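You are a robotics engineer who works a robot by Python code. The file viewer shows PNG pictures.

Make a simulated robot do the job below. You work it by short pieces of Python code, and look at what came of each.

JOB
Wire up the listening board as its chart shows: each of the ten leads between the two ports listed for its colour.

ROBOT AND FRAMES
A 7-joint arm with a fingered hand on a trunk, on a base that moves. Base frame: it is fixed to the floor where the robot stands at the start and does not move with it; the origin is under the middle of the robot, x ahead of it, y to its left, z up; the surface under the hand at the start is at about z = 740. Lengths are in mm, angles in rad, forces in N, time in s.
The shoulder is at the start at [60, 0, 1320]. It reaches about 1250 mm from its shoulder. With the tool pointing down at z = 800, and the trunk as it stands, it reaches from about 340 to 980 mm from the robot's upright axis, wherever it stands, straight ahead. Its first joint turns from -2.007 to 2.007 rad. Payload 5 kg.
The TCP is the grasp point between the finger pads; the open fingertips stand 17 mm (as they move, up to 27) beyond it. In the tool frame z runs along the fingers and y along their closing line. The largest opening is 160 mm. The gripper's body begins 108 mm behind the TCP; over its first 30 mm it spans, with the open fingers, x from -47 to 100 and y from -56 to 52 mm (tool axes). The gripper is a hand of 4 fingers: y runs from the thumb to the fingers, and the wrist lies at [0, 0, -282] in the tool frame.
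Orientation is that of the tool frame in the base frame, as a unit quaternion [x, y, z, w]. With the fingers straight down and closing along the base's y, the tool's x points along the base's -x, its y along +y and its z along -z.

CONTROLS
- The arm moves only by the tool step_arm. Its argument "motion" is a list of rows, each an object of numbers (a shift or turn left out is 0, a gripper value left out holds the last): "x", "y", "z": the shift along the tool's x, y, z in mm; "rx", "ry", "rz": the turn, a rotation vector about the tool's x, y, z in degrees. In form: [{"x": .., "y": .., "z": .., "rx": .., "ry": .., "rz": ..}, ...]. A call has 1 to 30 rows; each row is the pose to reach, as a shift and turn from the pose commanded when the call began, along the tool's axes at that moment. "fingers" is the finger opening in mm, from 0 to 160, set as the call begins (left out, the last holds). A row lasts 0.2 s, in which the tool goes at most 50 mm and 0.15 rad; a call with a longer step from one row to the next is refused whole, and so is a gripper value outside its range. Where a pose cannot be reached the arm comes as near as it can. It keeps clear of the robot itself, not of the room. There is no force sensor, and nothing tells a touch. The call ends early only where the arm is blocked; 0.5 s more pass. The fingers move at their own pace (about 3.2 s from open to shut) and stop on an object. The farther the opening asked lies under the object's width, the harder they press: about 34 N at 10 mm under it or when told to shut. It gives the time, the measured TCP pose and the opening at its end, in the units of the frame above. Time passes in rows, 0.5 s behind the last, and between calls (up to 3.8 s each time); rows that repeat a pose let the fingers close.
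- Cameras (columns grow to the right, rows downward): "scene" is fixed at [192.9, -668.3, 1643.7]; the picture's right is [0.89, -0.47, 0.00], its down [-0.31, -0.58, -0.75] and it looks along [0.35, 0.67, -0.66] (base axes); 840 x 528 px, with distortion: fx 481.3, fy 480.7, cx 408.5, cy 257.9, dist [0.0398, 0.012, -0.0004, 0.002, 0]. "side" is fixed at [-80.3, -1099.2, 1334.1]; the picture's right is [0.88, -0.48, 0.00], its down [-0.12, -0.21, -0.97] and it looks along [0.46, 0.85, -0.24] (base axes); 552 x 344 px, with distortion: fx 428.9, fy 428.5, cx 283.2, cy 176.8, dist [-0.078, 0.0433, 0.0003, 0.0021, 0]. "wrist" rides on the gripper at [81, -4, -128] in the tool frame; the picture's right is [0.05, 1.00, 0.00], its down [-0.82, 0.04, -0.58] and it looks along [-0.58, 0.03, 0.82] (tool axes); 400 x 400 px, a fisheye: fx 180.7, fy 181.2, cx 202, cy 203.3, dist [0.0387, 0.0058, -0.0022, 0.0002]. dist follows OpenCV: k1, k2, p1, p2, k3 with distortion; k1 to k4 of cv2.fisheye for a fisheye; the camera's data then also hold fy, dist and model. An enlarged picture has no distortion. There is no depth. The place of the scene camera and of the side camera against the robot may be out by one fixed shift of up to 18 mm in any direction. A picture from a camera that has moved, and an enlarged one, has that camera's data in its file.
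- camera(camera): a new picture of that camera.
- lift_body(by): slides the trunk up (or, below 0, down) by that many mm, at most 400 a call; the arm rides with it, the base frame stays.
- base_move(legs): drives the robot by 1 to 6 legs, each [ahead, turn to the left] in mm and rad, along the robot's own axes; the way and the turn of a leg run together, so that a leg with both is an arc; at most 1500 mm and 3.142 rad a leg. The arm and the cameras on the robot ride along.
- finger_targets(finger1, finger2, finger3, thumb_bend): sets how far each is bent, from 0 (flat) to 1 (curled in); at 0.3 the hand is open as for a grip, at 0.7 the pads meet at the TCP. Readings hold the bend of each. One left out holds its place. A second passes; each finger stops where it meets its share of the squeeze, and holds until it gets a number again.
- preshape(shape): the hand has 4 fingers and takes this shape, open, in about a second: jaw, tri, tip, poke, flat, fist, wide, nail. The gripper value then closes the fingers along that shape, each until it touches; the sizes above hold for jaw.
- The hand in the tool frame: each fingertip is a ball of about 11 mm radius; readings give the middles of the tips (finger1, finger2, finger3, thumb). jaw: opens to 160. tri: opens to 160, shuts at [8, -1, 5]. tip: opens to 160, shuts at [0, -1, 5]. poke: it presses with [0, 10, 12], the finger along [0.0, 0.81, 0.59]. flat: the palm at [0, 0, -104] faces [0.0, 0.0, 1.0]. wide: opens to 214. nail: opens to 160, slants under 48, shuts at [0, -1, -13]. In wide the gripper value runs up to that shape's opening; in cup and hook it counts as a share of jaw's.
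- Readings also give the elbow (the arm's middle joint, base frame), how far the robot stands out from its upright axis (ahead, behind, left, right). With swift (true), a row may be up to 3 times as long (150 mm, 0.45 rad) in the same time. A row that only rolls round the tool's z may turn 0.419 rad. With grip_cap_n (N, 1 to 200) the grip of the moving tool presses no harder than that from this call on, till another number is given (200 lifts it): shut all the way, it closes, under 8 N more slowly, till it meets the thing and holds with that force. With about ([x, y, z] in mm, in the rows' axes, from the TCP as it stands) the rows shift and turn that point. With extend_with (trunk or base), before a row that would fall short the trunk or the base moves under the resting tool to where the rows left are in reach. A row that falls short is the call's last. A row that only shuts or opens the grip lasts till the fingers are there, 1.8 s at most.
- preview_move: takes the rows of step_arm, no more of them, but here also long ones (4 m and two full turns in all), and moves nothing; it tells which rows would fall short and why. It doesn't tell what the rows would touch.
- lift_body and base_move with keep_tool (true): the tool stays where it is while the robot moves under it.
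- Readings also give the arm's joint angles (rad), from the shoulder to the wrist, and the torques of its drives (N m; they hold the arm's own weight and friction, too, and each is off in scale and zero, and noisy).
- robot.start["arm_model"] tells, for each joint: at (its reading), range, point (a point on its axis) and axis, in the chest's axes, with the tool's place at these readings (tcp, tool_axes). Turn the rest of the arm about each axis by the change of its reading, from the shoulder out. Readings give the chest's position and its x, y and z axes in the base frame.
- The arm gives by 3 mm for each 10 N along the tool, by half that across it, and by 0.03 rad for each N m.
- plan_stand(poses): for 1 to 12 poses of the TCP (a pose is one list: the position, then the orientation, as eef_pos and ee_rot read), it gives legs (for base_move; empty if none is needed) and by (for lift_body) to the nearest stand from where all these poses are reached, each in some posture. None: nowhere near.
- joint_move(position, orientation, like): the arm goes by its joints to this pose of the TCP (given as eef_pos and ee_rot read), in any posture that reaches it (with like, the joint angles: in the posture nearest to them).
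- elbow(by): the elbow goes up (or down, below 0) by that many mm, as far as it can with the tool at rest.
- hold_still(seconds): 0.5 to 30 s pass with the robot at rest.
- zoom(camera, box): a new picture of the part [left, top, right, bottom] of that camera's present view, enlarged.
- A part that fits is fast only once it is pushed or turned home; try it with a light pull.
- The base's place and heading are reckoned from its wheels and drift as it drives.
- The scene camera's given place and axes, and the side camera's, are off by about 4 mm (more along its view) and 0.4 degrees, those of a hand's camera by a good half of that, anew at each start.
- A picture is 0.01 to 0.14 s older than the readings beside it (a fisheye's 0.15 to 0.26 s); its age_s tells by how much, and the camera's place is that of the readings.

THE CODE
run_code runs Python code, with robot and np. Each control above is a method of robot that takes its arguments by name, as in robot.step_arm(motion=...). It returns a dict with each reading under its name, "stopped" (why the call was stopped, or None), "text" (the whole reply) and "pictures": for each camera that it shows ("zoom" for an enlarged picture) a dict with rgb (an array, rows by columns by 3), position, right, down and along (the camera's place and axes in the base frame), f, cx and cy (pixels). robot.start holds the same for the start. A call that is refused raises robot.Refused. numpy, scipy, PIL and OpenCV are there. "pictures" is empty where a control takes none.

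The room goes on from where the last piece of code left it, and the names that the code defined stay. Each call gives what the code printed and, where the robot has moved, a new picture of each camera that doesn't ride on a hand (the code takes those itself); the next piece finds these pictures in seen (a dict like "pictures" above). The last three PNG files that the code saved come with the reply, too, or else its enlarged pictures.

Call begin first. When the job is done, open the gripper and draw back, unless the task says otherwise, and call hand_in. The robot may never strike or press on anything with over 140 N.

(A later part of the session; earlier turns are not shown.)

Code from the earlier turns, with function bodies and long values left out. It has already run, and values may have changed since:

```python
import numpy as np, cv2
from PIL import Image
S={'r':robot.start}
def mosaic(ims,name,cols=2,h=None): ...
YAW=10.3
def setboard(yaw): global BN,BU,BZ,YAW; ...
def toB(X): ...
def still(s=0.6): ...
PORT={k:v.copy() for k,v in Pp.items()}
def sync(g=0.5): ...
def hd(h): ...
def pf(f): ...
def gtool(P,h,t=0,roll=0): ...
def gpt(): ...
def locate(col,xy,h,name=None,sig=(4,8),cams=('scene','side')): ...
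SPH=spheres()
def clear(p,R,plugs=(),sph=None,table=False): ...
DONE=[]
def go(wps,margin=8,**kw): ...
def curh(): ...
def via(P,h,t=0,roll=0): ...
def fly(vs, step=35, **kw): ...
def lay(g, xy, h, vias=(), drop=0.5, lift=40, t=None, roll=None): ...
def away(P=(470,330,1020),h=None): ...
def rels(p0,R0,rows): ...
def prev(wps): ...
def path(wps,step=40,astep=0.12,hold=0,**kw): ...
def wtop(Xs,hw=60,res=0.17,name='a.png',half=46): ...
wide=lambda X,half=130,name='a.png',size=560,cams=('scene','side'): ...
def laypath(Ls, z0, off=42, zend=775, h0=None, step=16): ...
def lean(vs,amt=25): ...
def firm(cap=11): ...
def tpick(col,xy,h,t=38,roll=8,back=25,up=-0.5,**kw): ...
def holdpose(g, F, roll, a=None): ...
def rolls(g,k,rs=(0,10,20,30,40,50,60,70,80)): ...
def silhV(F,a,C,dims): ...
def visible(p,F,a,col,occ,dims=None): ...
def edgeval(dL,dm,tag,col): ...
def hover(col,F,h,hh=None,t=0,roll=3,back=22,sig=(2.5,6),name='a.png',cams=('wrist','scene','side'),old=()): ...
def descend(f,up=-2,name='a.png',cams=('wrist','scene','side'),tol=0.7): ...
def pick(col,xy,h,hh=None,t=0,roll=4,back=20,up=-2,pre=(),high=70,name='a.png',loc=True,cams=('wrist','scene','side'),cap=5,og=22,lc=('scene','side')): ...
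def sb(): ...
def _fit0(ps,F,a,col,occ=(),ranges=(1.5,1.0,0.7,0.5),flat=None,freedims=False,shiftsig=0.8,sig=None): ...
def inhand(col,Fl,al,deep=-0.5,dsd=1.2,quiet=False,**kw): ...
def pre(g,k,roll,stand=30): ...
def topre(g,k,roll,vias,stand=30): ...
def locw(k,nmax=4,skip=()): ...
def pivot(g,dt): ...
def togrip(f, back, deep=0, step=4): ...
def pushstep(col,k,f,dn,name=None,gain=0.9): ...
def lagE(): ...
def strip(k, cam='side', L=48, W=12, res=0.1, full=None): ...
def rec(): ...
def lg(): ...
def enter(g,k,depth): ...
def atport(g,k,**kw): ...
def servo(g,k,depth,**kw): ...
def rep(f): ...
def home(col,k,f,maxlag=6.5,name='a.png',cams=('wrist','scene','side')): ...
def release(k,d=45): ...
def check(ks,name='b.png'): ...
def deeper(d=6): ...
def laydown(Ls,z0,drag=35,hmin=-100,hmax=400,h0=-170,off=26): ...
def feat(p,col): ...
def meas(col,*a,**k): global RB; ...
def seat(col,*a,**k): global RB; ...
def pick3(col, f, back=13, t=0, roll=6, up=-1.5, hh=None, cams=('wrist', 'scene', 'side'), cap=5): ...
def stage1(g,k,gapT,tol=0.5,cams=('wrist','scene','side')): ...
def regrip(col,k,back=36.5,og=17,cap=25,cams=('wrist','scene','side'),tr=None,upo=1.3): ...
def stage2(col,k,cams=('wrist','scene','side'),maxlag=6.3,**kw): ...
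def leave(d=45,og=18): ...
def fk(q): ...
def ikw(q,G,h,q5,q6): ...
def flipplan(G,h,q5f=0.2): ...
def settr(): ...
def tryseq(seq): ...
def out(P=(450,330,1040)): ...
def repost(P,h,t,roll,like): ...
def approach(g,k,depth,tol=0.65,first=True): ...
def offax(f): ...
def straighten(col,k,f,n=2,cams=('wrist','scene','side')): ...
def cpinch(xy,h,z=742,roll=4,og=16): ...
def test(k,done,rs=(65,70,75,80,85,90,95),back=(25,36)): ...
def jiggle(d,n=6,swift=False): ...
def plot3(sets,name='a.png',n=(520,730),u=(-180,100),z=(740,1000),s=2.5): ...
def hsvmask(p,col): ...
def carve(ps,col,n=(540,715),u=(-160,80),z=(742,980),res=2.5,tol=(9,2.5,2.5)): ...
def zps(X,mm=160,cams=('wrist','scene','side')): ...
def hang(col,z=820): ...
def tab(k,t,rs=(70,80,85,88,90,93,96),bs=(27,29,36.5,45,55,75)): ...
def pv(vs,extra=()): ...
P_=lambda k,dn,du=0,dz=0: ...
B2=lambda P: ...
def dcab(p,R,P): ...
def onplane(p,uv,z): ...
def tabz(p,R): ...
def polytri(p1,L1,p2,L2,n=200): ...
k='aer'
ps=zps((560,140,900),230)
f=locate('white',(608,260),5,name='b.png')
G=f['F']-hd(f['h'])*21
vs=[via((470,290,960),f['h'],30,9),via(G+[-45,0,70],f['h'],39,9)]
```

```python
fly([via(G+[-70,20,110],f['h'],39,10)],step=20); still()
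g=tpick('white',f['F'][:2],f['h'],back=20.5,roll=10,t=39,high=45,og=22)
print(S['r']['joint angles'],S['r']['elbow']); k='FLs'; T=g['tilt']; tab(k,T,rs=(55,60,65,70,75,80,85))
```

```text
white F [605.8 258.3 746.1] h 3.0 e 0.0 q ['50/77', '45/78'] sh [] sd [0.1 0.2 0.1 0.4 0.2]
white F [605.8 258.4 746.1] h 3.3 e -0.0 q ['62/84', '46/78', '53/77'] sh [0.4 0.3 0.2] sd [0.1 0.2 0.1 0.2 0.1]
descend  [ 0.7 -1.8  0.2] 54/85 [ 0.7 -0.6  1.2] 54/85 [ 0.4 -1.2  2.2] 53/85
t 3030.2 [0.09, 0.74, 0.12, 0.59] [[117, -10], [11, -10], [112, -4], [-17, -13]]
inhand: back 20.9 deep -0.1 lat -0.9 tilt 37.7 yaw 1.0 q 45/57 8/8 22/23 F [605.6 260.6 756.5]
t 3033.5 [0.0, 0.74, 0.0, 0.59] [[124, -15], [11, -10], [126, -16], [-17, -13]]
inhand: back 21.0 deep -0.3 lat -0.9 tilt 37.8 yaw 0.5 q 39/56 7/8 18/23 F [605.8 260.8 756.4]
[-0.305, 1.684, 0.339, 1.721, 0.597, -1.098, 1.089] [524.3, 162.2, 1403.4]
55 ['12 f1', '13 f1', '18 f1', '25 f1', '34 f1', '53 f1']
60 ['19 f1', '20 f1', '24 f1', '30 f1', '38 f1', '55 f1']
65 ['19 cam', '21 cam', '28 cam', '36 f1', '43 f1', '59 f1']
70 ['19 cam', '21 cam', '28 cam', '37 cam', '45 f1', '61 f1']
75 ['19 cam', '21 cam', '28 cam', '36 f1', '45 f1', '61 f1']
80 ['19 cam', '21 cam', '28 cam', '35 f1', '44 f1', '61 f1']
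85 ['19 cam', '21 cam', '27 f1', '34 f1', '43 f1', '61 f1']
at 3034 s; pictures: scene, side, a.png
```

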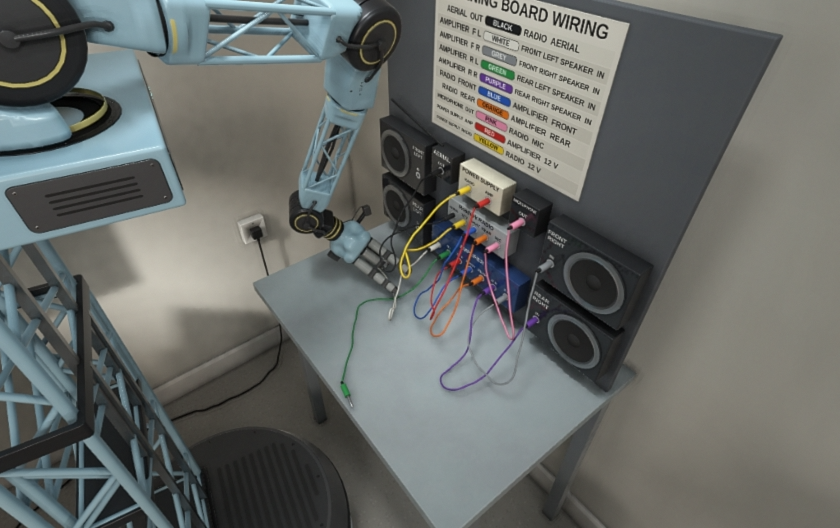

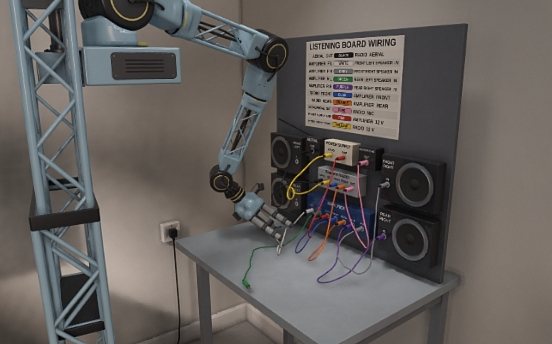

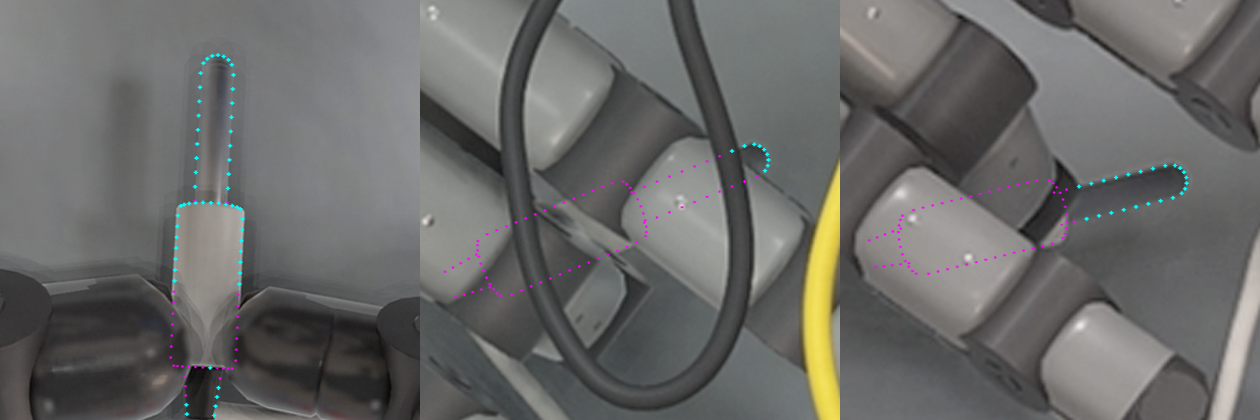

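```python
g['col']='white'
vs=[via((570,290,775),4,T,14),via((550,305,830),6,T,40),via((545,290,900),YAW,T,65)]
for v in vs: print('%.0f %s'%clear(*gtool(*v),DONE,table=True))
print(pv(vs+[via((580,245,1000),YAW,T,75)],[pre(g,k,75,16)]))
fly(vs[:2],step=15); still(); sync(1)
wide((560,200,820),half=160,size=600,name='a.png',cams=('wrist','scene','side')); print(S['r']['joint angles'],S['r']['elbow'])
```

```text
25 thumb
64 thumb
109 thumb
every row is in reach
[-0.576, 1.627, 0.387, 1.632, 1.18, -1.323, 0.586] [465.6, 283.2, 1431.3]
at 3037 s; pictures: scene, side, a.png
```

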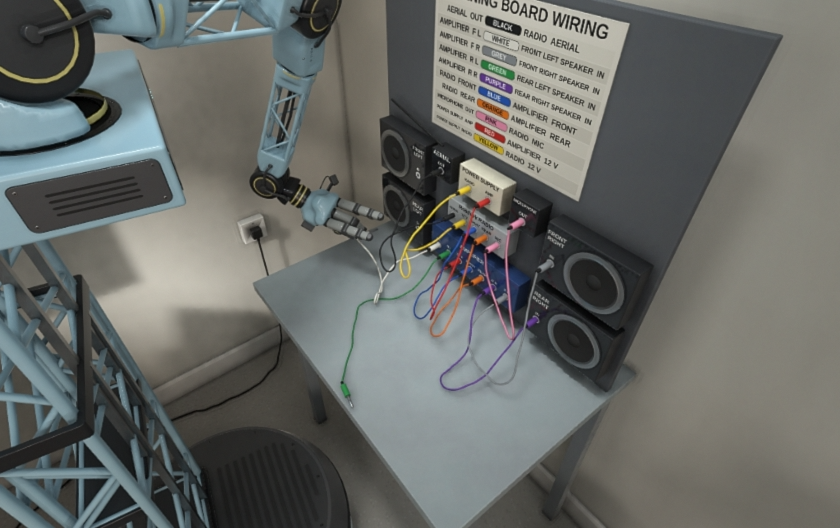

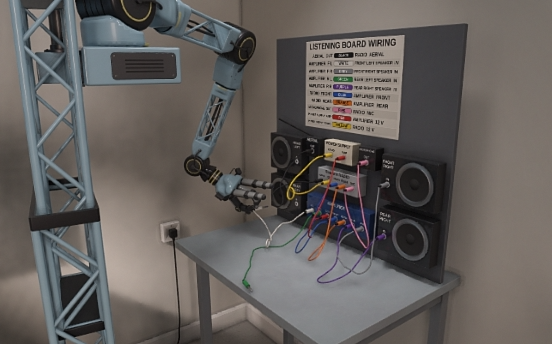

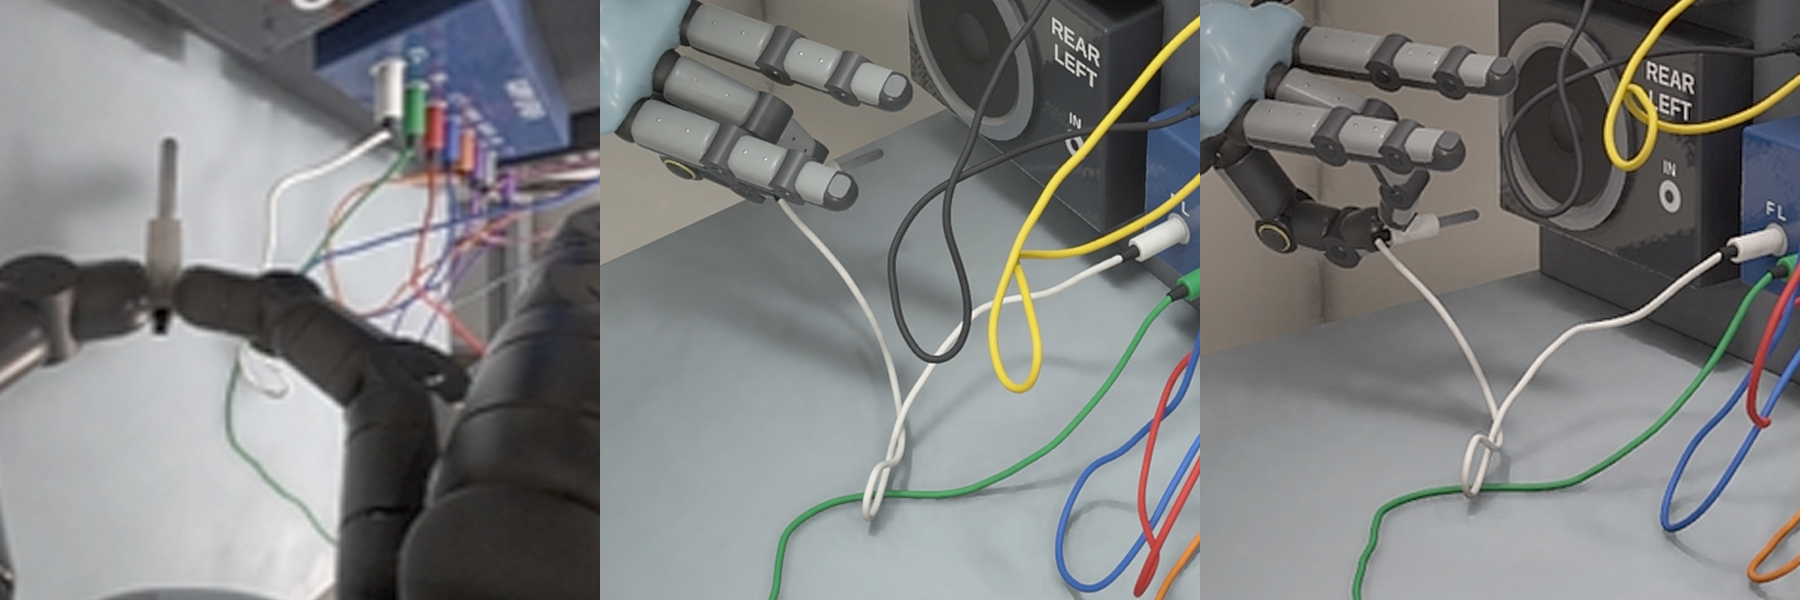

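```python
fly([vs[2],via((580,250,1000),YAW,T,75)],step=15)
p,R=pre(g,k,75,18); go([(p,R)],step=10); S['tr']=(T,75); S['h']=YAW; still(); sync(1)
g=atport(g,k,sig=(1.5,6)); print(S['r']['joint angles'],S['r']['elbow'])
wide((570,190,880),half=170,size=700,name='b.png',cams=('scene','side'))
```

```text
tip [-16.4  -1.3  -1.1] front [-46.1  -2.1  -1.1] dir u 1.5 z 0.0 | back 21.5 deep -1.9 lat -0.6 tilt 36.2 yaw 0.2 q 36/58 42/69 44/68 ['FLs', 0.01]
[-0.625, 1.449, 0.251, 1.705, 1.388, -1.602, 0.119] [460.3, 304.3, 1517.8]
at 3042 s; pictures: scene, side, a.png, b.png
```

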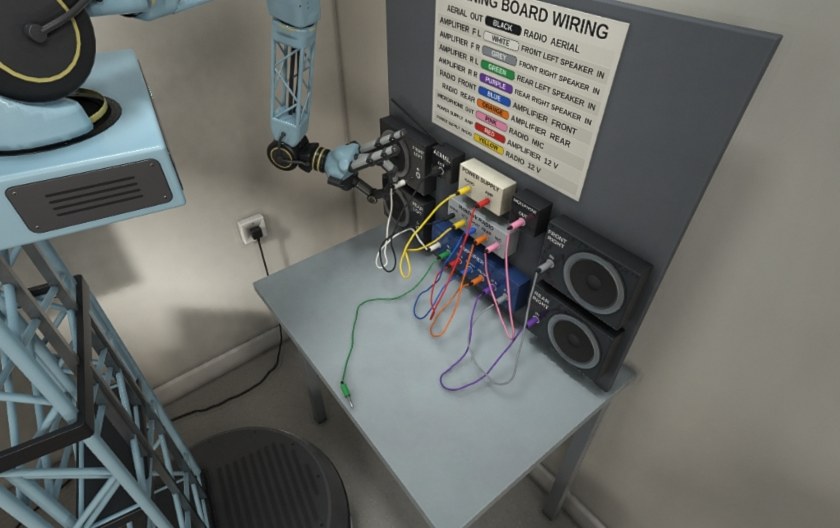

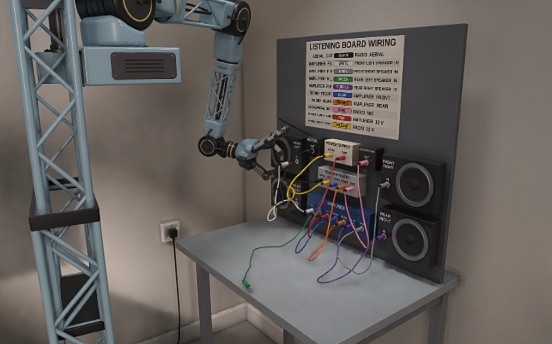

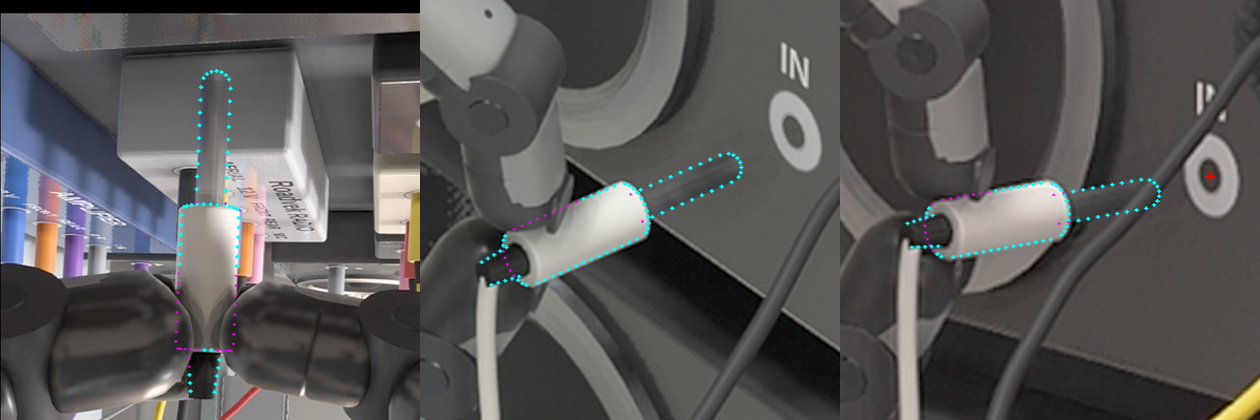

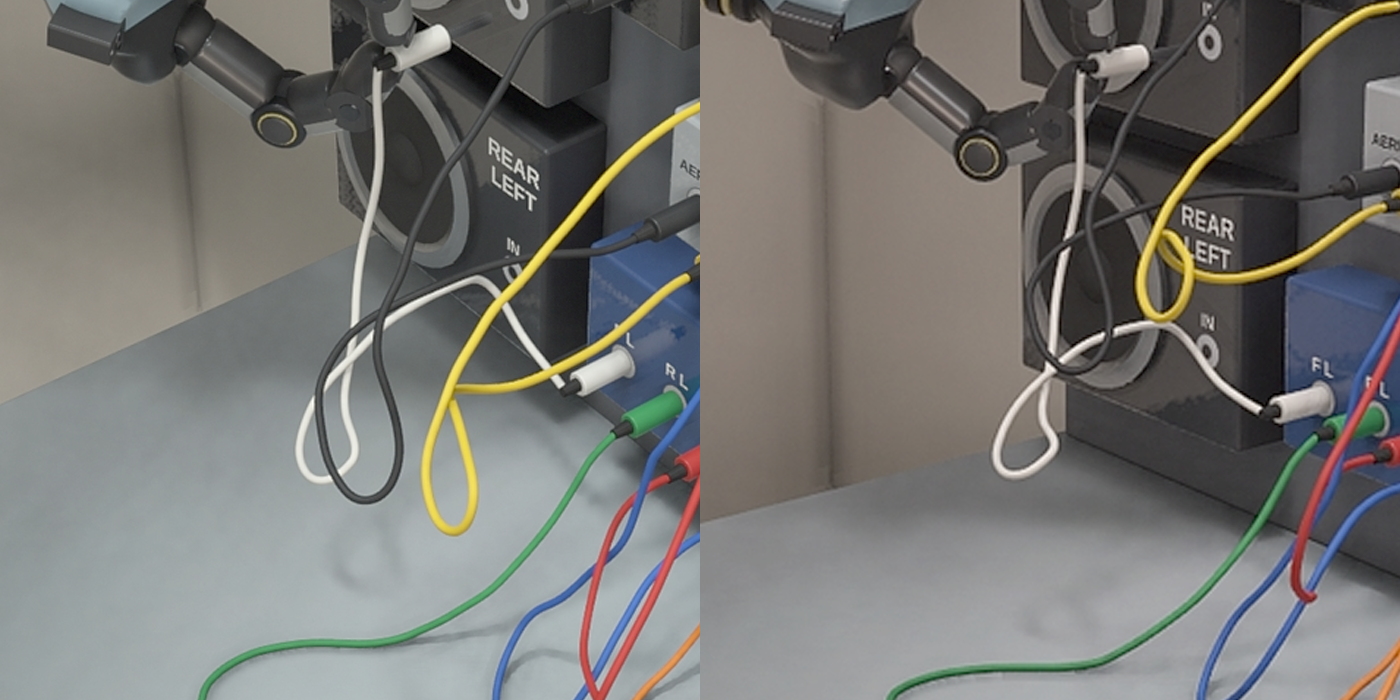

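```python
f=stage1(g,k,12)
```

```text
tip [-4.   0.2  0.5] front [-33.7  -0.5   0.5] dir u 1.4 z 0.1 | back 21.4 deep -1.6 lat -0.7 tilt 35.6 yaw 0.1 q 45/59 49/68 43/67 []
tip [0.6 0.4 0.1] front [-29.1  -0.2   0.1] dir u 1.2 z 0.1 | back 21.4 deep -1.9 lat -0.7 tilt 35.7 yaw 0.1 q 40/52 49/64 44/63 []
tip [-1.8  1.2  0.5] front [-31.5   0.5   0.4] dir u 1.3 z 0.2 | back 21.6 deep -2.2 lat -0.7 tilt 35.6 yaw 0.1 q 45/58 52/70 39/70 []
tip [-2.4  0.5  0.2] front [-32.1  -0.2   0.2] dir u 1.3 z 0.1 | back 21.6 deep -2.2 lat -0.7 tilt 35.6 yaw 0.1 q 43/58 50/70 45/69 []
tip [ 0.6 -0.3  0.9] front [-29.1  -0.9   0.8] dir u 1.1 z 0.1 | back 21.3 deep -2.1 lat -0.7 tilt 35.8 yaw 0.1 q 41/52 45/64 46/64 []
tip [-2.4 -0.4  0. ] front [-32.1  -1.   -0.1] dir u 1.3 z 0.2 | back 21.3 deep -1.2 lat -0.7 tilt 35.5 yaw 0.2 q 46/59 51/69 34/66 []
tip [1.9 0.  0.2] front [-27.8  -0.6   0.2] dir u 1.2 z 0.1 | back 21.2 deep -1.9 lat -0.7 tilt 35.7 yaw 0.1 q 40/50 49/65 35/62 []
lag [0.1 0.6 1.1]
tip [10.7  0.3 -0.2] front [-19.   -0.8  -0.3] dir u 2.0 z 0.2 | back 21.5 deep -2.7 lat -0.7 tilt 34.9 yaw 0.1 q 34/45 40/57 29/58 []
seat: gap0 17.8 front [-18.3  -0.2  -0.4] dir 1.8 0.2 30/43 24/55 25/56 grip [-39.7   1.5   0.8]
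seat: gap0 17.0 front [-17.4  -0.4   0. ] dir 1.2 -0.1 31/43 41/56 24/51 grip [-38.5   0.3   1. ]
   back 21.1 lag [-1.8 -0.3  1.2] dT [ 0.7 -1.9 -1.5 -2.6 -1.  -0.2  0. ]
seat: gap0 13.2 front [-14.   -0.3  -0.1] dir 1.2 -0.1 31/41 38/51 22/52 grip [-35.3   1.    1.2]
   back 21.3 lag [-0.7  0.6  1.1] dT [ 0.7 -1.7 -0.1 -1.6 -0.8 -0.2  0.1]
seat: gap0 11.8 front [-12.5  -0.2  -0.1] dir 1.4 0.1 27/38 38/50 24/49 grip [-33.7   0.9   1. ]
   back 21.2 lag [-2.   0.4  0.5] dT [ 1.5 -1.7 -0.5 -1.4 -0.8 -0.2  0. ]
at 3061 s; pictures: scene, side, a.png
```

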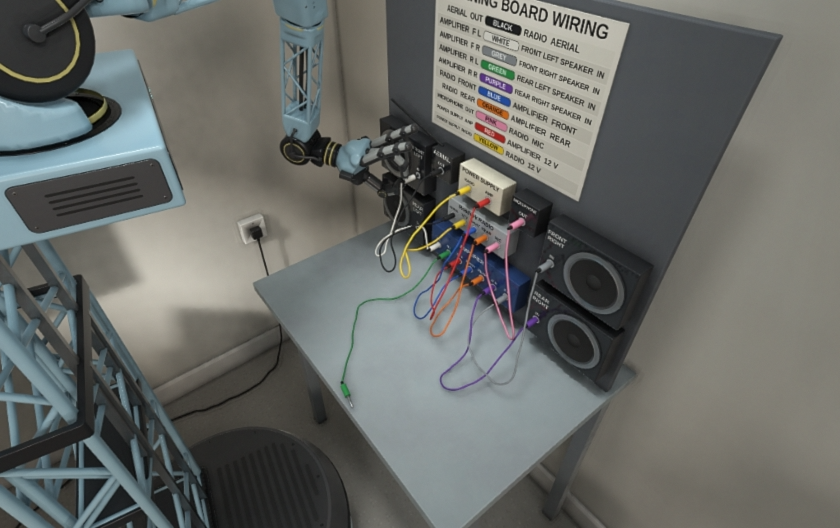

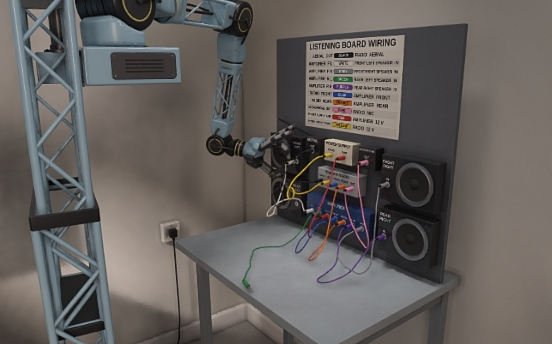

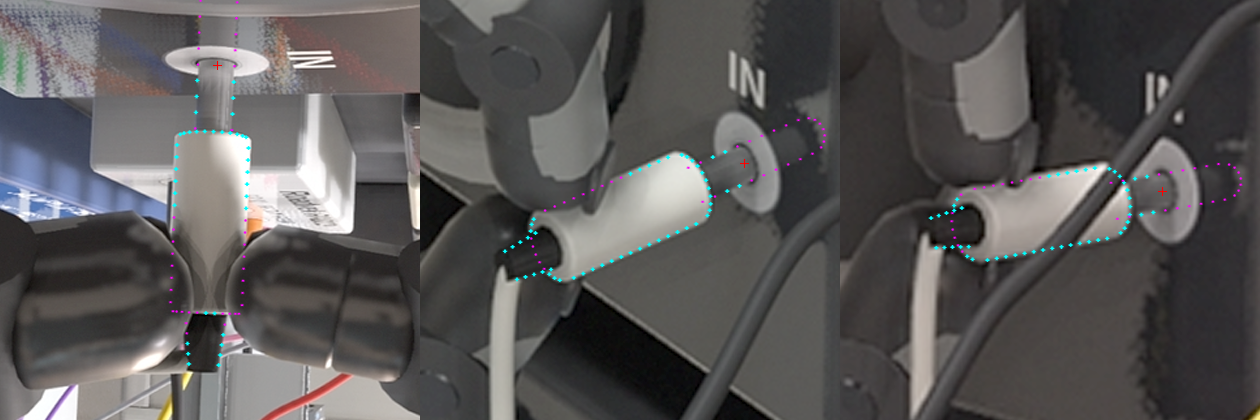

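```python
S['gap']=13
f=regrip('white',k)
```

```text
seat: gap0 12.8 front [-12.6  -0.5   0. ] dir 1.4 0.5 49/64 32/57 35/58 grip [-33.3  -0.3   0.8]
seat: gap0 12.0 front [-12.5  -0.5  -0. ] dir 1.2 0.6 36/66 33/56 39/59 grip [-48.4  -0.1   0.1]
seat: gap0 11.8 front [-12.5  -0.6   0.1] dir 1.3 0.3 29/47 27/48 28/51 grip [-48.9   0.2   0.1]
   back 36.4 lag [-1.   0.4  0.4] dT [ 0.6 -0.4 -0.5 -1.8 -0.2 -0.1  0.1]
at 3070 s; pictures: scene, side, a.png
```

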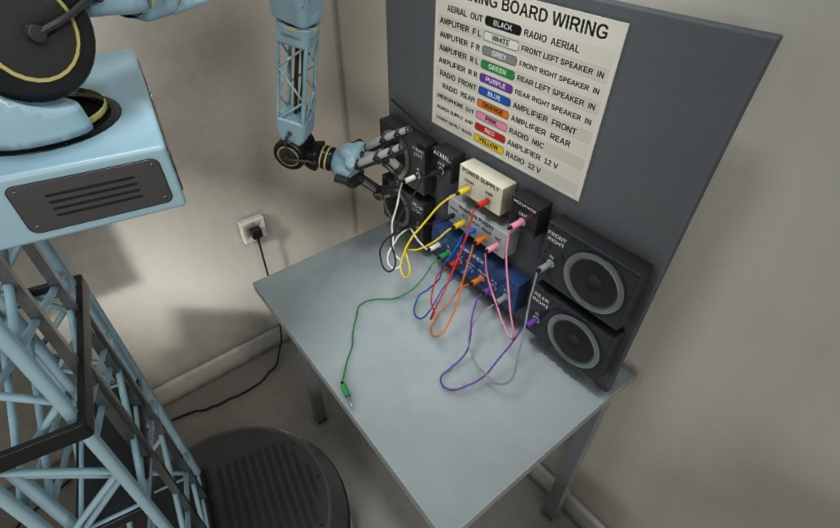

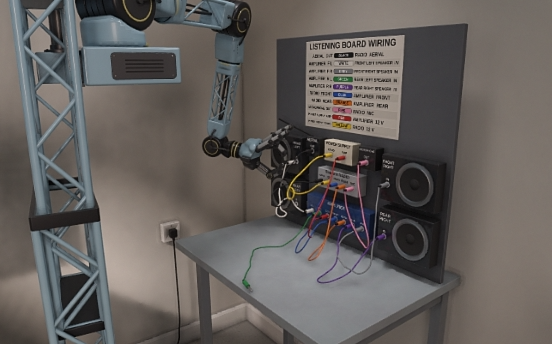

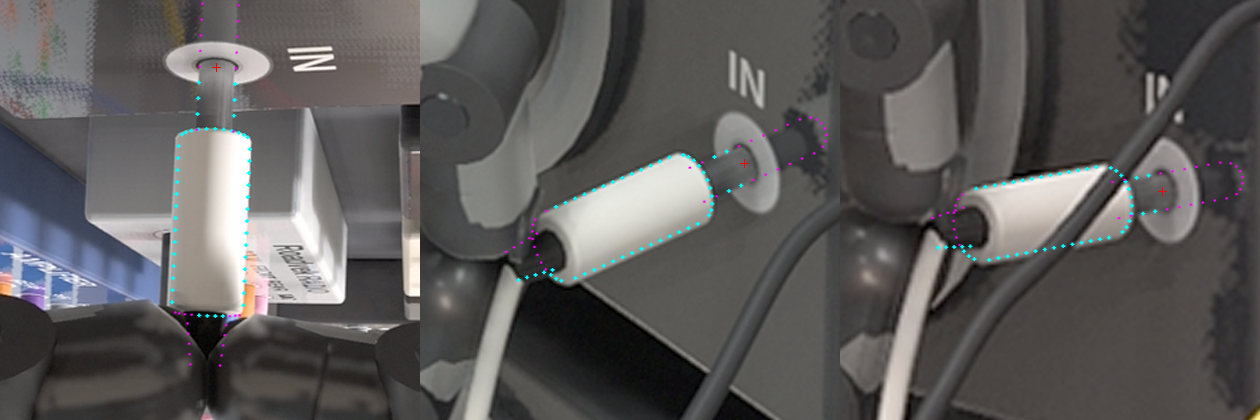

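```python
f=straighten('white',k,f); f=home('white',k,f,maxlag=6.3)
```

```text
seat: gap0 11.5 front [-12.3  -0.2  -0.1] dir 0.9 0.6 28/46 24/50 29/51 grip [-48.9   1.6  -0.2]
seat: gap0 11.2 front [-11.4  -0.3  -0.2] dir -0.5 1.1 27/43 36/50 26/46 grip [-47.5   0.3   0.1]
   back 36.1 lag [-2.7  0.  -0.6] dT [ 0.9 -2.6 -2.4 -3.2 -1.4 -0.2  0.1]
seat: gap0 9.5 front [-10.    0.1   0.2] dir -1.1 0.6 24/41 30/49 27/50 grip [-46.3   2.2   1. ]
   back 36.3 lag [-5.3  2.2 -0.4] dT [ 1.4 -4.8 -2.  -5.5 -2.4 -0.2  0.1]
seat: gap0 5.2 front [-6.   0.4 -0.1] dir 0.4 0.1 25/40 30/50 30/50 grip [-42.    2.1   1.1]
   back 35.9 lag [-4.5  1.3  0.1] dT [ 1.7 -5.5 -3.  -4.3 -2.1 -0.4  0.3]
seat: gap0 2.8 front [-3.1  0.9 -0.4] dir 3.6 -0.8 22/41 32/48 21/49 grip [-38.8   1.6   0.6]
   back 35.7 lag [-4.1  0.8  0.1] dT [ 1.5 -6.1 -2.6 -5.  -2.  -0.4  0. ]
seat: gap0 1.2 front [-1.4 -0.1  0.3] dir 0.3 0.6 23/41 28/48 27/51 grip [-37.2   2.    1.3]
   back 35.9 lag [-4.6  1.6 -0.4] dT [ 0.7 -4.2 -2.5 -4.9 -2.2 -0.2  0.2]
seat: gap0 1.0 front [ 0.1 -0.1  0.3] dir -0.1 -0.1 14/28 20/37 22/41 grip [-37.1   1.6   1.5]
   back 37.2 lag [-5.2  0.9  0.3] dT [ 1.5 -6.2 -3.1 -5.8 -2.6 -0.5  0.1]
seat: gap0 1.0 front [ 0.1 -0.1  0.3] dir -0.2 -0.1 14/27 20/37 22/38 grip [-36.8   1.9   1.6]
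   back 36.8 lag [-6.9  1.2  0.4] dT [ 2.6 -7.7 -3.6 -7.5 -3.6 -0.6  0.2]
at 3081 s; pictures: scene, side, a.png, b.png
```

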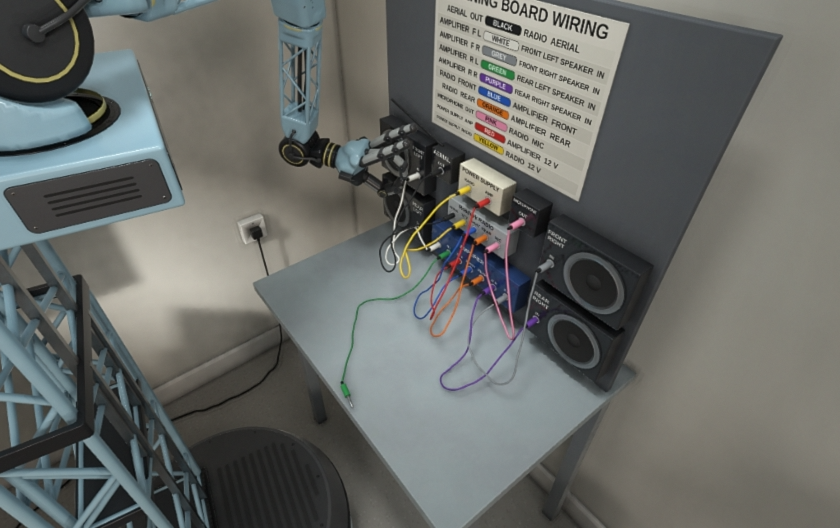

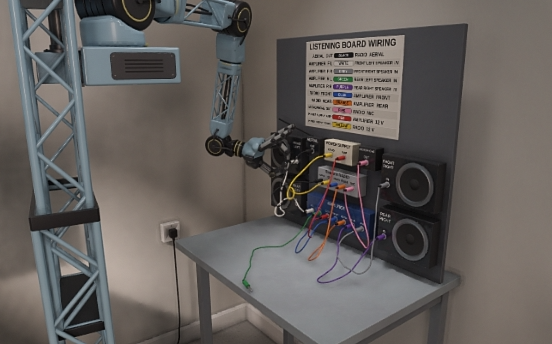

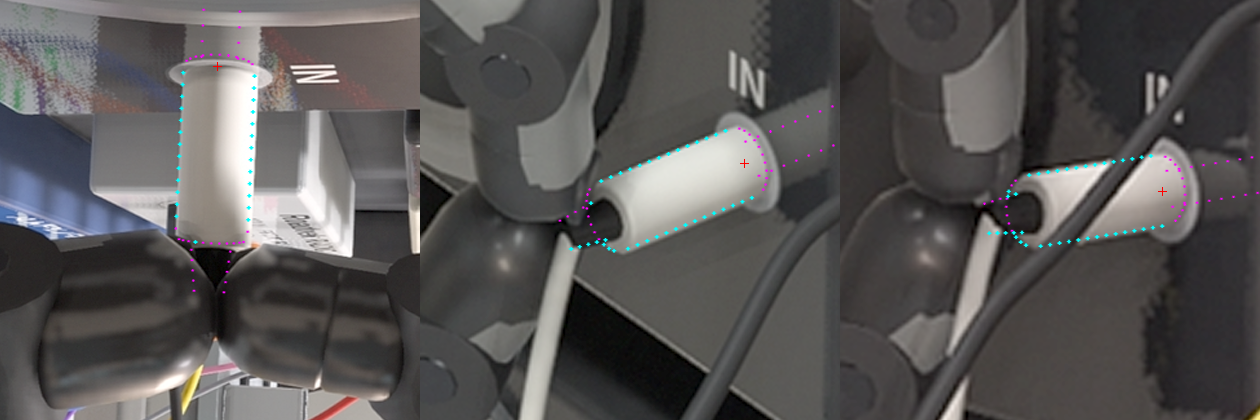

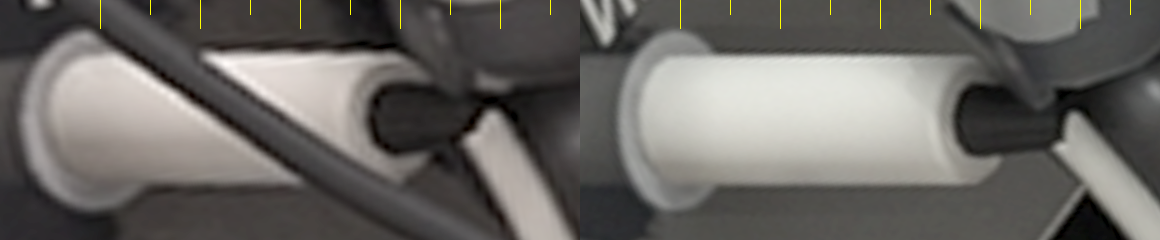

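```python
S['gap']=None
release(k); out((440,340,1090)); check(['FLs','aFL','aer','aRL'])
wide((610,190,880),half=170,size=640,name='a.png',cams=('wrist','scene','side'))
```

```text
[491.2, 112.7, 1722.0] [-0.188, 1.049, 0.789, 2.164, 1.599, -0.908, 0.553]
at 3093 s; pictures: scene, side, b.png, a.png
```

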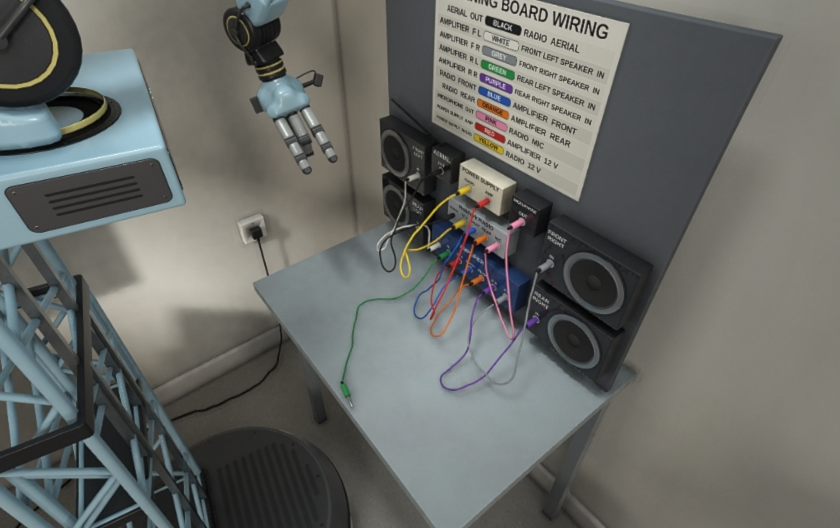

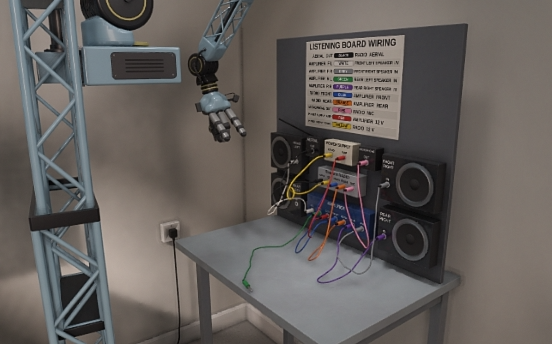

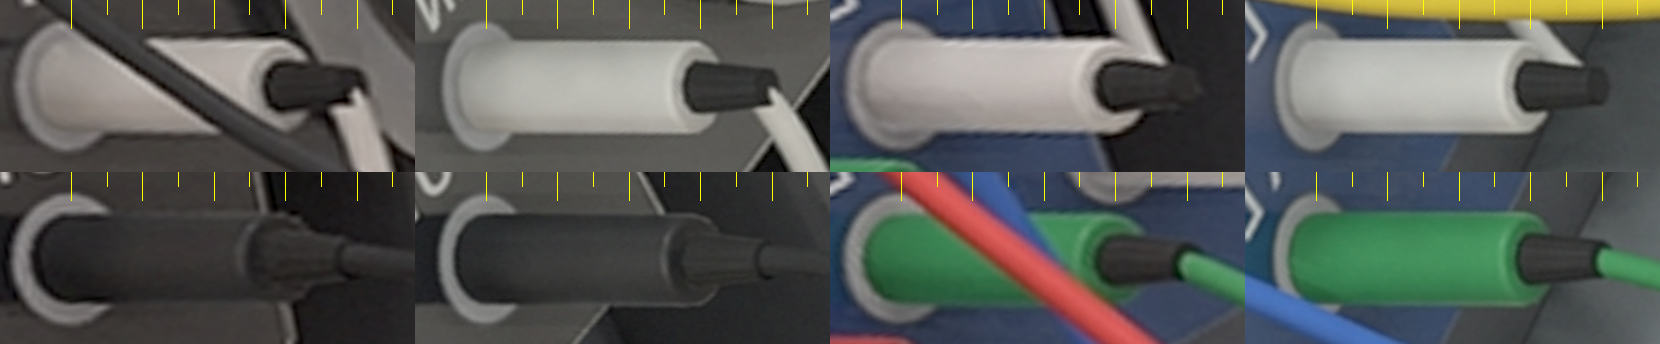

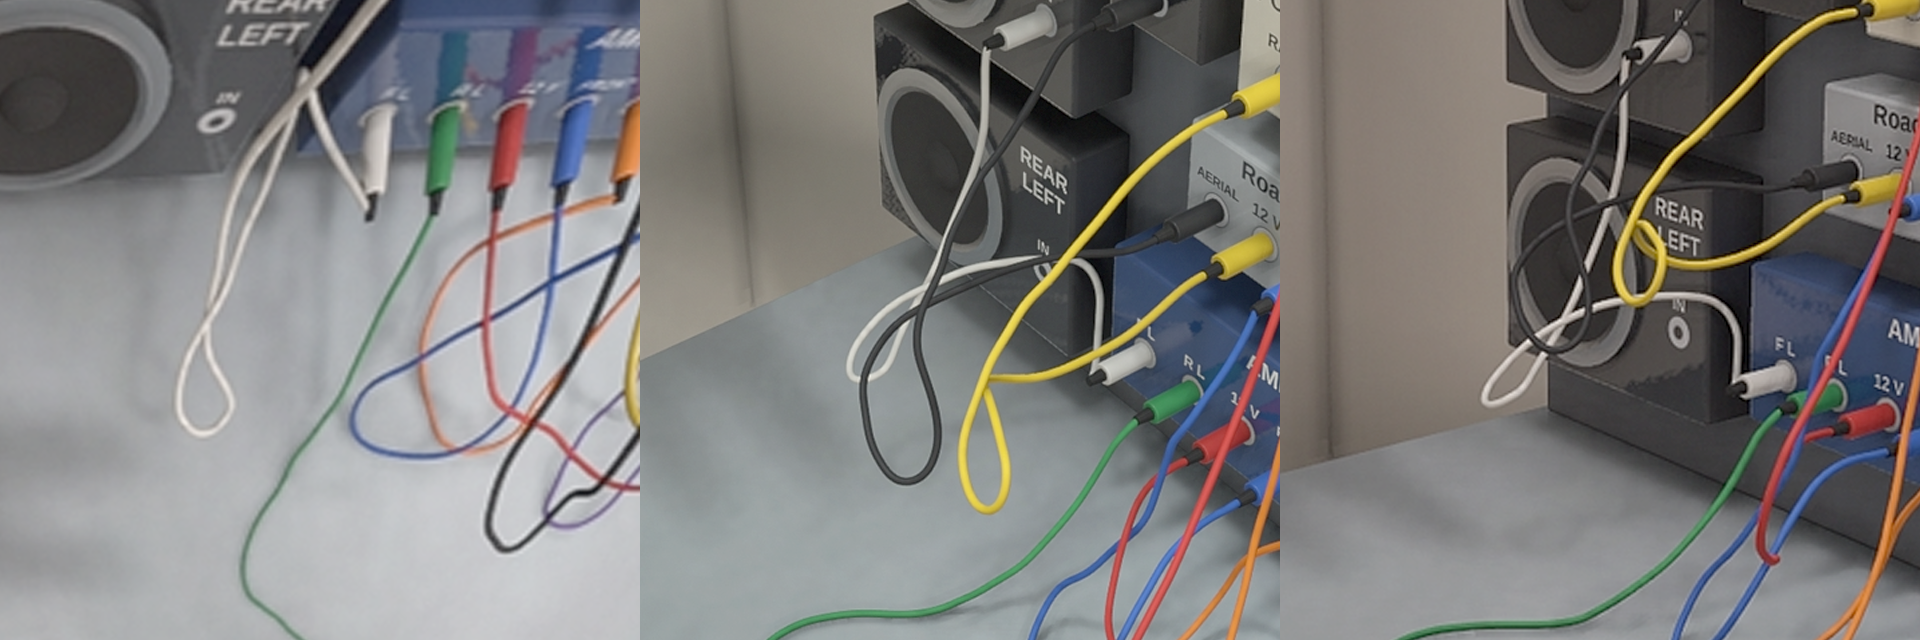

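```python
ps=zps((610,200,890),165)
for p in ps: print(p['rgb'].shape)
ims=[np.array(Image.fromarray(p['rgb']).resize((p['rgb'].shape[1]*2,p['rgb'].shape[0]*2),Image.LANCZOS)) for p in ps]
Image.fromarray(ims[0]).save('a.png'); Image.fromarray(ps[1]['rgb']).save('b.png'); Image.fromarray(ims[2]).save('c.png')
```

```text
(400, 400, 3)
(526, 840, 3)
(347, 552, 3)
at 3093 s; pictures: a.png, b.png, c.png
```

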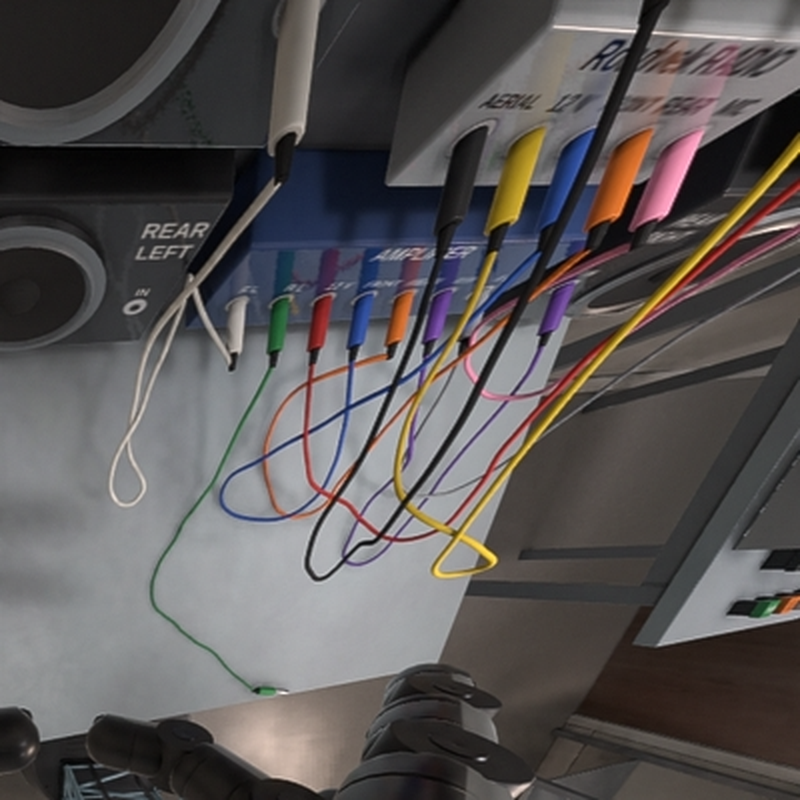

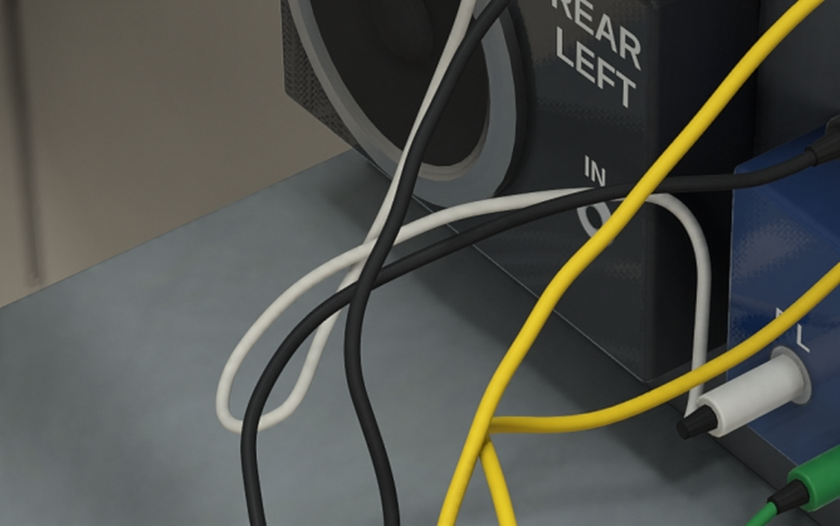

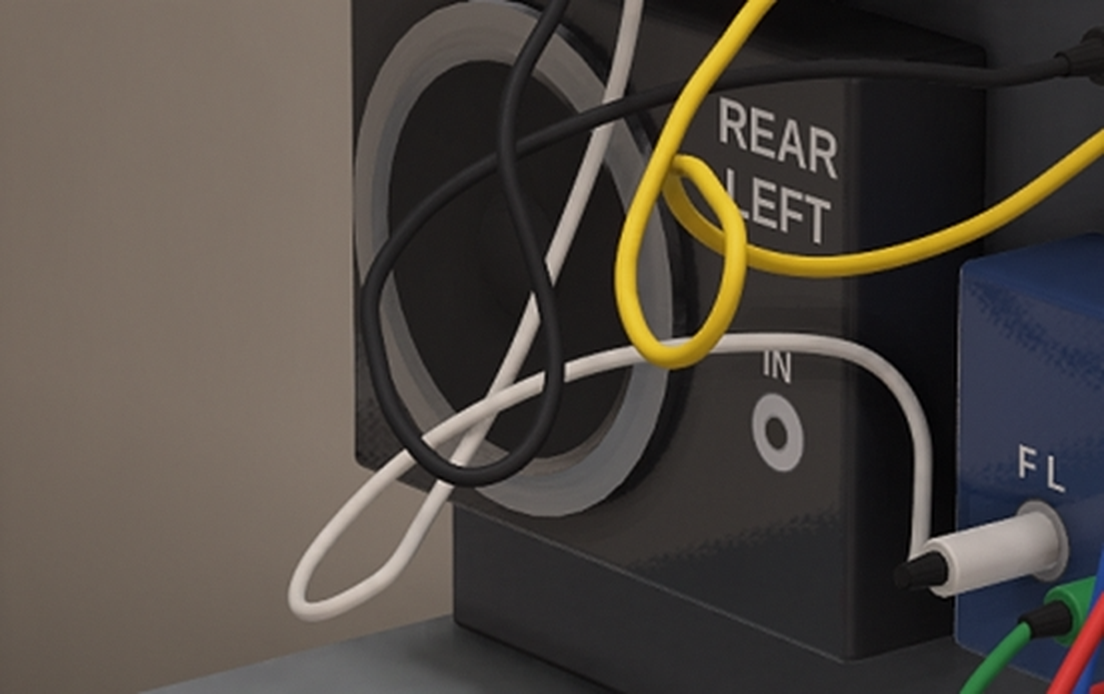

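```python
Lw1=np.array([(281,180),(240,225),(200,275),(175,302),(150,340),(137,390),(130,440),(133,460),(143,487),(125,503)])/2  # upper strand (wrist)
Lw2=np.array([(232,365),(210,330),(195,295),(191,278),(183,305),(165,355),(145,400),(125,440),(112,475),(113,495),(125,503)])/2
Ls1=np.array([(634,0),(610,110),(570,220),(535,310),(490,405),(445,485),(410,550),(385,580),(340,603),(310,610),(297,595)])/2
Ls2=np.array([(915,560),(923,500),(922,440),(900,385),(855,350),(780,340),(680,345),(580,368),(500,400),(420,450),(350,510),(305,565),(297,595),(310,610)])/2
W1=polytri(ps[2],Ls1,ps[0],Lw1,n=120); W2=polytri(ps[2],Ls2,ps[0],Lw2,n=120)
print(np.c_[toB(W1[:,:3]),W1[:,3]].round(0)); print(np.c_[toB(W2[:,:3]),W2[:,3]].round(0)); print(toB(PORT['RLs']))
print(SPH.round(0))
```

```text
[[685. 132. 952.   0.]
 [683. 138. 926.   0.]
 [674. 141. 901.   0.]
 [663. 140. 882.   0.]
 [649. 138. 863.   0.]
 [633. 134. 849.   0.]
 [616. 124. 840.   0.]
 [605. 119. 836.   0.]
 [600. 127. 830.   1.]
 [596. 133. 828.   0.]
 [595. 135. 831.   1.]]
[[693.  44. 843.   0.]
 [715.  67. 846.   0.]
 [730.  85. 852.   0.]
 [727.  90. 865.   0.]
 [719.  96. 873.   0.]
 [680.  75. 887.   0.]
 [684. 115. 876.   0.]
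 [665. 126. 872.   0.]
 [650. 135. 865.   0.]
 [634. 144. 854.   0.]
 [619. 149. 842.   0.]
 [605. 147. 833.   0.]
 [595. 135. 831.   1.]
 [596. 133. 828.   0.]]
[723.1 127.8 844.8]
[[   0.   12.  -12.   10.    0.]
 [   0.   17.  -13.   10.    0.]
 [   0.   22.  -15.   10.    0.]
 [   0.   28.  -16.   10.    0.]
 [   0.   33.  -18.   10.    0.]
 [   0.   38.  -19.   10.    0.]
 [   0.   38.  -19.   12.    0.]
 [   0.   40.  -24.   13.    0.]
 [   0.   43.  -28.   13.    0.]
 [   0.   45.  -33.   13.    0.]
 [   0.   47.  -38.   13.    0.]
 [   0.   49.  -43.   13.    0.]
 [   0.   52.  -47.   13.    0.]
 [   0.   54.  -52.   13.    0.]
 [   0.   54.  -52.   13.    0.]
 [   0.   53.  -58.   13.    0.]
 [   0.   51.  -64.   13.    0.]
 [   0.   50.  -69.   13.    0.]
 [   0.   48.  -75.   13.    0.]
 [   0.   47.  -81.   14.    0.]
 [   0.   46.  -87.   14.    0.]
 [   0.   44.  -93.   14.    0.]
 [   0.   43.  -98.   14.    0.]
 [   0.   41. -104.   14.    0.]
 [   0.   40. -110.   14.    0.]
 [   0.  -15.  -14.   12.    1.]
 [   0.  -20.  -16.   13.    1.]
 [   0.  -26.  -17.   13.    1.]
 [   0.  -31.  -18.   13.    1.]
 [   0.  -36.  -20.   14.    1.]
 [   0.  -36.  -20.   15.    1.]
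 [   0.  -39.  -25.   15.    1.]
 [   0.  -42.  -30.   16.    1.]
 [   0.  -45.  -35.   16.    1.]
 [   0.  -49.  -40.   16.    1.]
 [   0.  -52.  -45.   16.    1.]
 [   0.  -55.  -50.   17.    1.]
 [   0.  -58.  -55.   17.    1.]
 [   0.  -58.  -55.   17.    1.]
 [   0.  -56.  -60.   17.    1.]
 [   0.  -53.  -66.   17.    1.]
 [   0.  -51.  -72.   17.    1.]
 [   0.  -49.  -77.   17.    1.]
 [   0.  -46.  -82.   18.    1.]
 [   0.  -44.  -88.   18.    1.]
 [   0.  -42.  -94.   18.    1.]
 [   0.  -40.  -99.   18.    1.]
 [   0.  -37. -104.   18.    1.]
 [   0.  -35. -110.   18.    1.]
 [  30.  125.  -16.   10.    2.]
 [  30.  122.  -19.   10.    2.]
 [  30.  118.  -23.   10.    2.]
 [  30.  115.  -27.   11.    2.]
 [  30.  111.  -31.   11.    2.]
 [  30.  108.  -35.   11.    2.]
 [  30.  108.  -35.   13.    2.]
 [  30.  104.  -39.   13.    2.]
 [  30.  100.  -44.   13.    2.]
 [  30.   96.  -48.   13.    2.]
 [  30.   92.  -52.   13.    2.]
 [  30.   88.  -57.   13.    2.]
 [  30.   84.  -61.   13.    2.]
 [  30.   80.  -66.   13.    2.]
 [  30.   76.  -70.   14.    2.]
 [  30.   73.  -74.   14.    2.]
 [  30.   69.  -79.   14.    2.]
 [  30.   65.  -83.   14.    2.]
 [  30.   61.  -88.   14.    2.]
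 [  30.   57.  -92.   14.    2.]
 [  30.   53.  -96.   14.    2.]
 [  30.   49. -101.   14.    2.]
 [  30.   45. -105.   14.    2.]
 [ -30.  125.  -16.   10.    3.]
 [ -30.  122.  -19.   10.    3.]
 [ -30.  118.  -23.   10.    3.]
 [ -30.  115.  -27.   11.    3.]
 [ -30.  111.  -31.   11.    3.]
 [ -30.  108.  -35.   11.    3.]
 [ -30.  108.  -35.   13.    3.]
 [ -30.  104.  -39.   13.    3.]
 [ -30.  100.  -44.   13.    3.]
 [ -30.   96.  -48.   13.    3.]
 [ -30.   92.  -52.   13.    3.]
 [ -30.   88.  -57.   13.    3.]
 [ -30.   84.  -61.   13.    3.]
 [ -30.   80.  -66.   13.    3.]
 [ -30.   76.  -70.   14.    3.]
 [ -30.   73.  -74.   14.    3.]
 [ -30.   69.  -79.   14.    3.]
 [ -30.   65.  -83.   14.    3.]
 [ -30.   61.  -88.   14.    3.]
 [ -30.   57.  -92.   14.    3.]
 [ -30.   53.  -96.   14.    3.]
 [ -30.   49. -101.   14.    3.]
 [ -30.   45. -105.   14.    3.]
 [ -28.  -34. -126.   22.    4.]
 [ -28.  -34. -131.   22.    4.]
 [ -28.  -34. -136.   22.    4.]
 [ -28.  -34. -140.   22.    4.]
 [ -28.  -34. -145.   22.    4.]
 [ -28.  -34. -150.   22.    4.]
 [ -28.    0. -126.   22.    4.]
 [ -28.    0. -131.   22.    4.]
 [ -28.    0. -136.   22.    4.]
 [ -28.    0. -140.   22.    4.]
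 [ -28.    0. -145.   22.    4.]
 [ -28.    0. -150.   22.    4.]
 [ -28.   32. -126.   22.    4.]
 [ -28.   32. -131.   22.    4.]
 [ -28.   32. -136.   22.    4.]
 [ -28.   32. -140.   22.    4.]
 [ -28.   32. -145.   22.    4.]
 [ -28.   32. -150.   22.    4.]
 [   0.  -34. -126.   22.    4.]
 [   0.  -34. -131.   22.    4.]
 [   0.  -34. -136.   22.    4.]
 [   0.  -34. -140.   22.    4.]
 [   0.  -34. -145.   22.    4.]
 [   0.  -34. -150.   22.    4.]
 [   0.    0. -126.   22.    4.]
 [   0.    0. -131.   22.    4.]
 [   0.    0. -136.   22.    4.]
 [   0.    0. -140.   22.    4.]
 [   0.    0. -145.   22.    4.]
 [   0.    0. -150.   22.    4.]
 [   0.   32. -126.   22.    4.]
 [   0.   32. -131.   22.    4.]
 [   0.   32. -136.   22.    4.]
 [   0.   32. -140.   22.    4.]
 [   0.   32. -145.   22.    4.]
 [   0.   32. -150.   22.    4.]
 [  28.  -34. -126.   22.    4.]
 [  28.  -34. -131.   22.    4.]
 [  28.  -34. -136.   22.    4.]
 [  28.  -34. -140.   22.    4.]
 [  28.  -34. -145.   22.    4.]
 [  28.  -34. -150.   22.    4.]
 [  28.    0. -126.   22.    4.]
 [  28.    0. -131.   22.    4.]
 [  28.    0. -136.   22.    4.]
 [  28.    0. -140.   22.    4.]
 [  28.    0. -145.   22.    4.]
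 [  28.    0. -150.   22.    4.]
 [  28.   32. -126.   22.    4.]
 [  28.   32. -131.   22.    4.]
 [  28.   32. -136.   22.    4.]
 [  28.   32. -140.   22.    4.]
 [  28.   32. -145.   22.    4.]
 [  28.   32. -150.   22.    4.]
 [  84.   -4. -131.   21.    5.]
 [  79.   -4. -132.   20.    5.]
 [  74.   -4. -133.   18.    5.]
 [  70.   -4. -133.   17.    5.]
 [  65.   -4. -134.   15.    5.]
 [  60.   -4. -135.   14.    5.]
 [   0.    0. -170.   45.    6.]
 [   0.    0. -176.   45.    6.]
 [   0.    0. -182.   45.    6.]
 [   0.    0. -188.   45.    6.]
 [   0.    0. -193.   45.    6.]
 [   0.    0. -199.   45.    6.]
 [   0.    0. -205.   45.    6.]
 [   0.    0. -211.   45.    6.]
 [   0.    0. -217.   45.    6.]
 [   0.    0. -222.   45.    6.]
 [   0.    0. -228.   45.    6.]
 [   0.    0. -234.   45.    6.]
 [   0.    0. -240.   45.    6.]
 [   0.    0. -282.   78.    6.]
 [   0.    0. -283.   78.    6.]]
at 3093 s; pictures: none, as the robot has not moved
```

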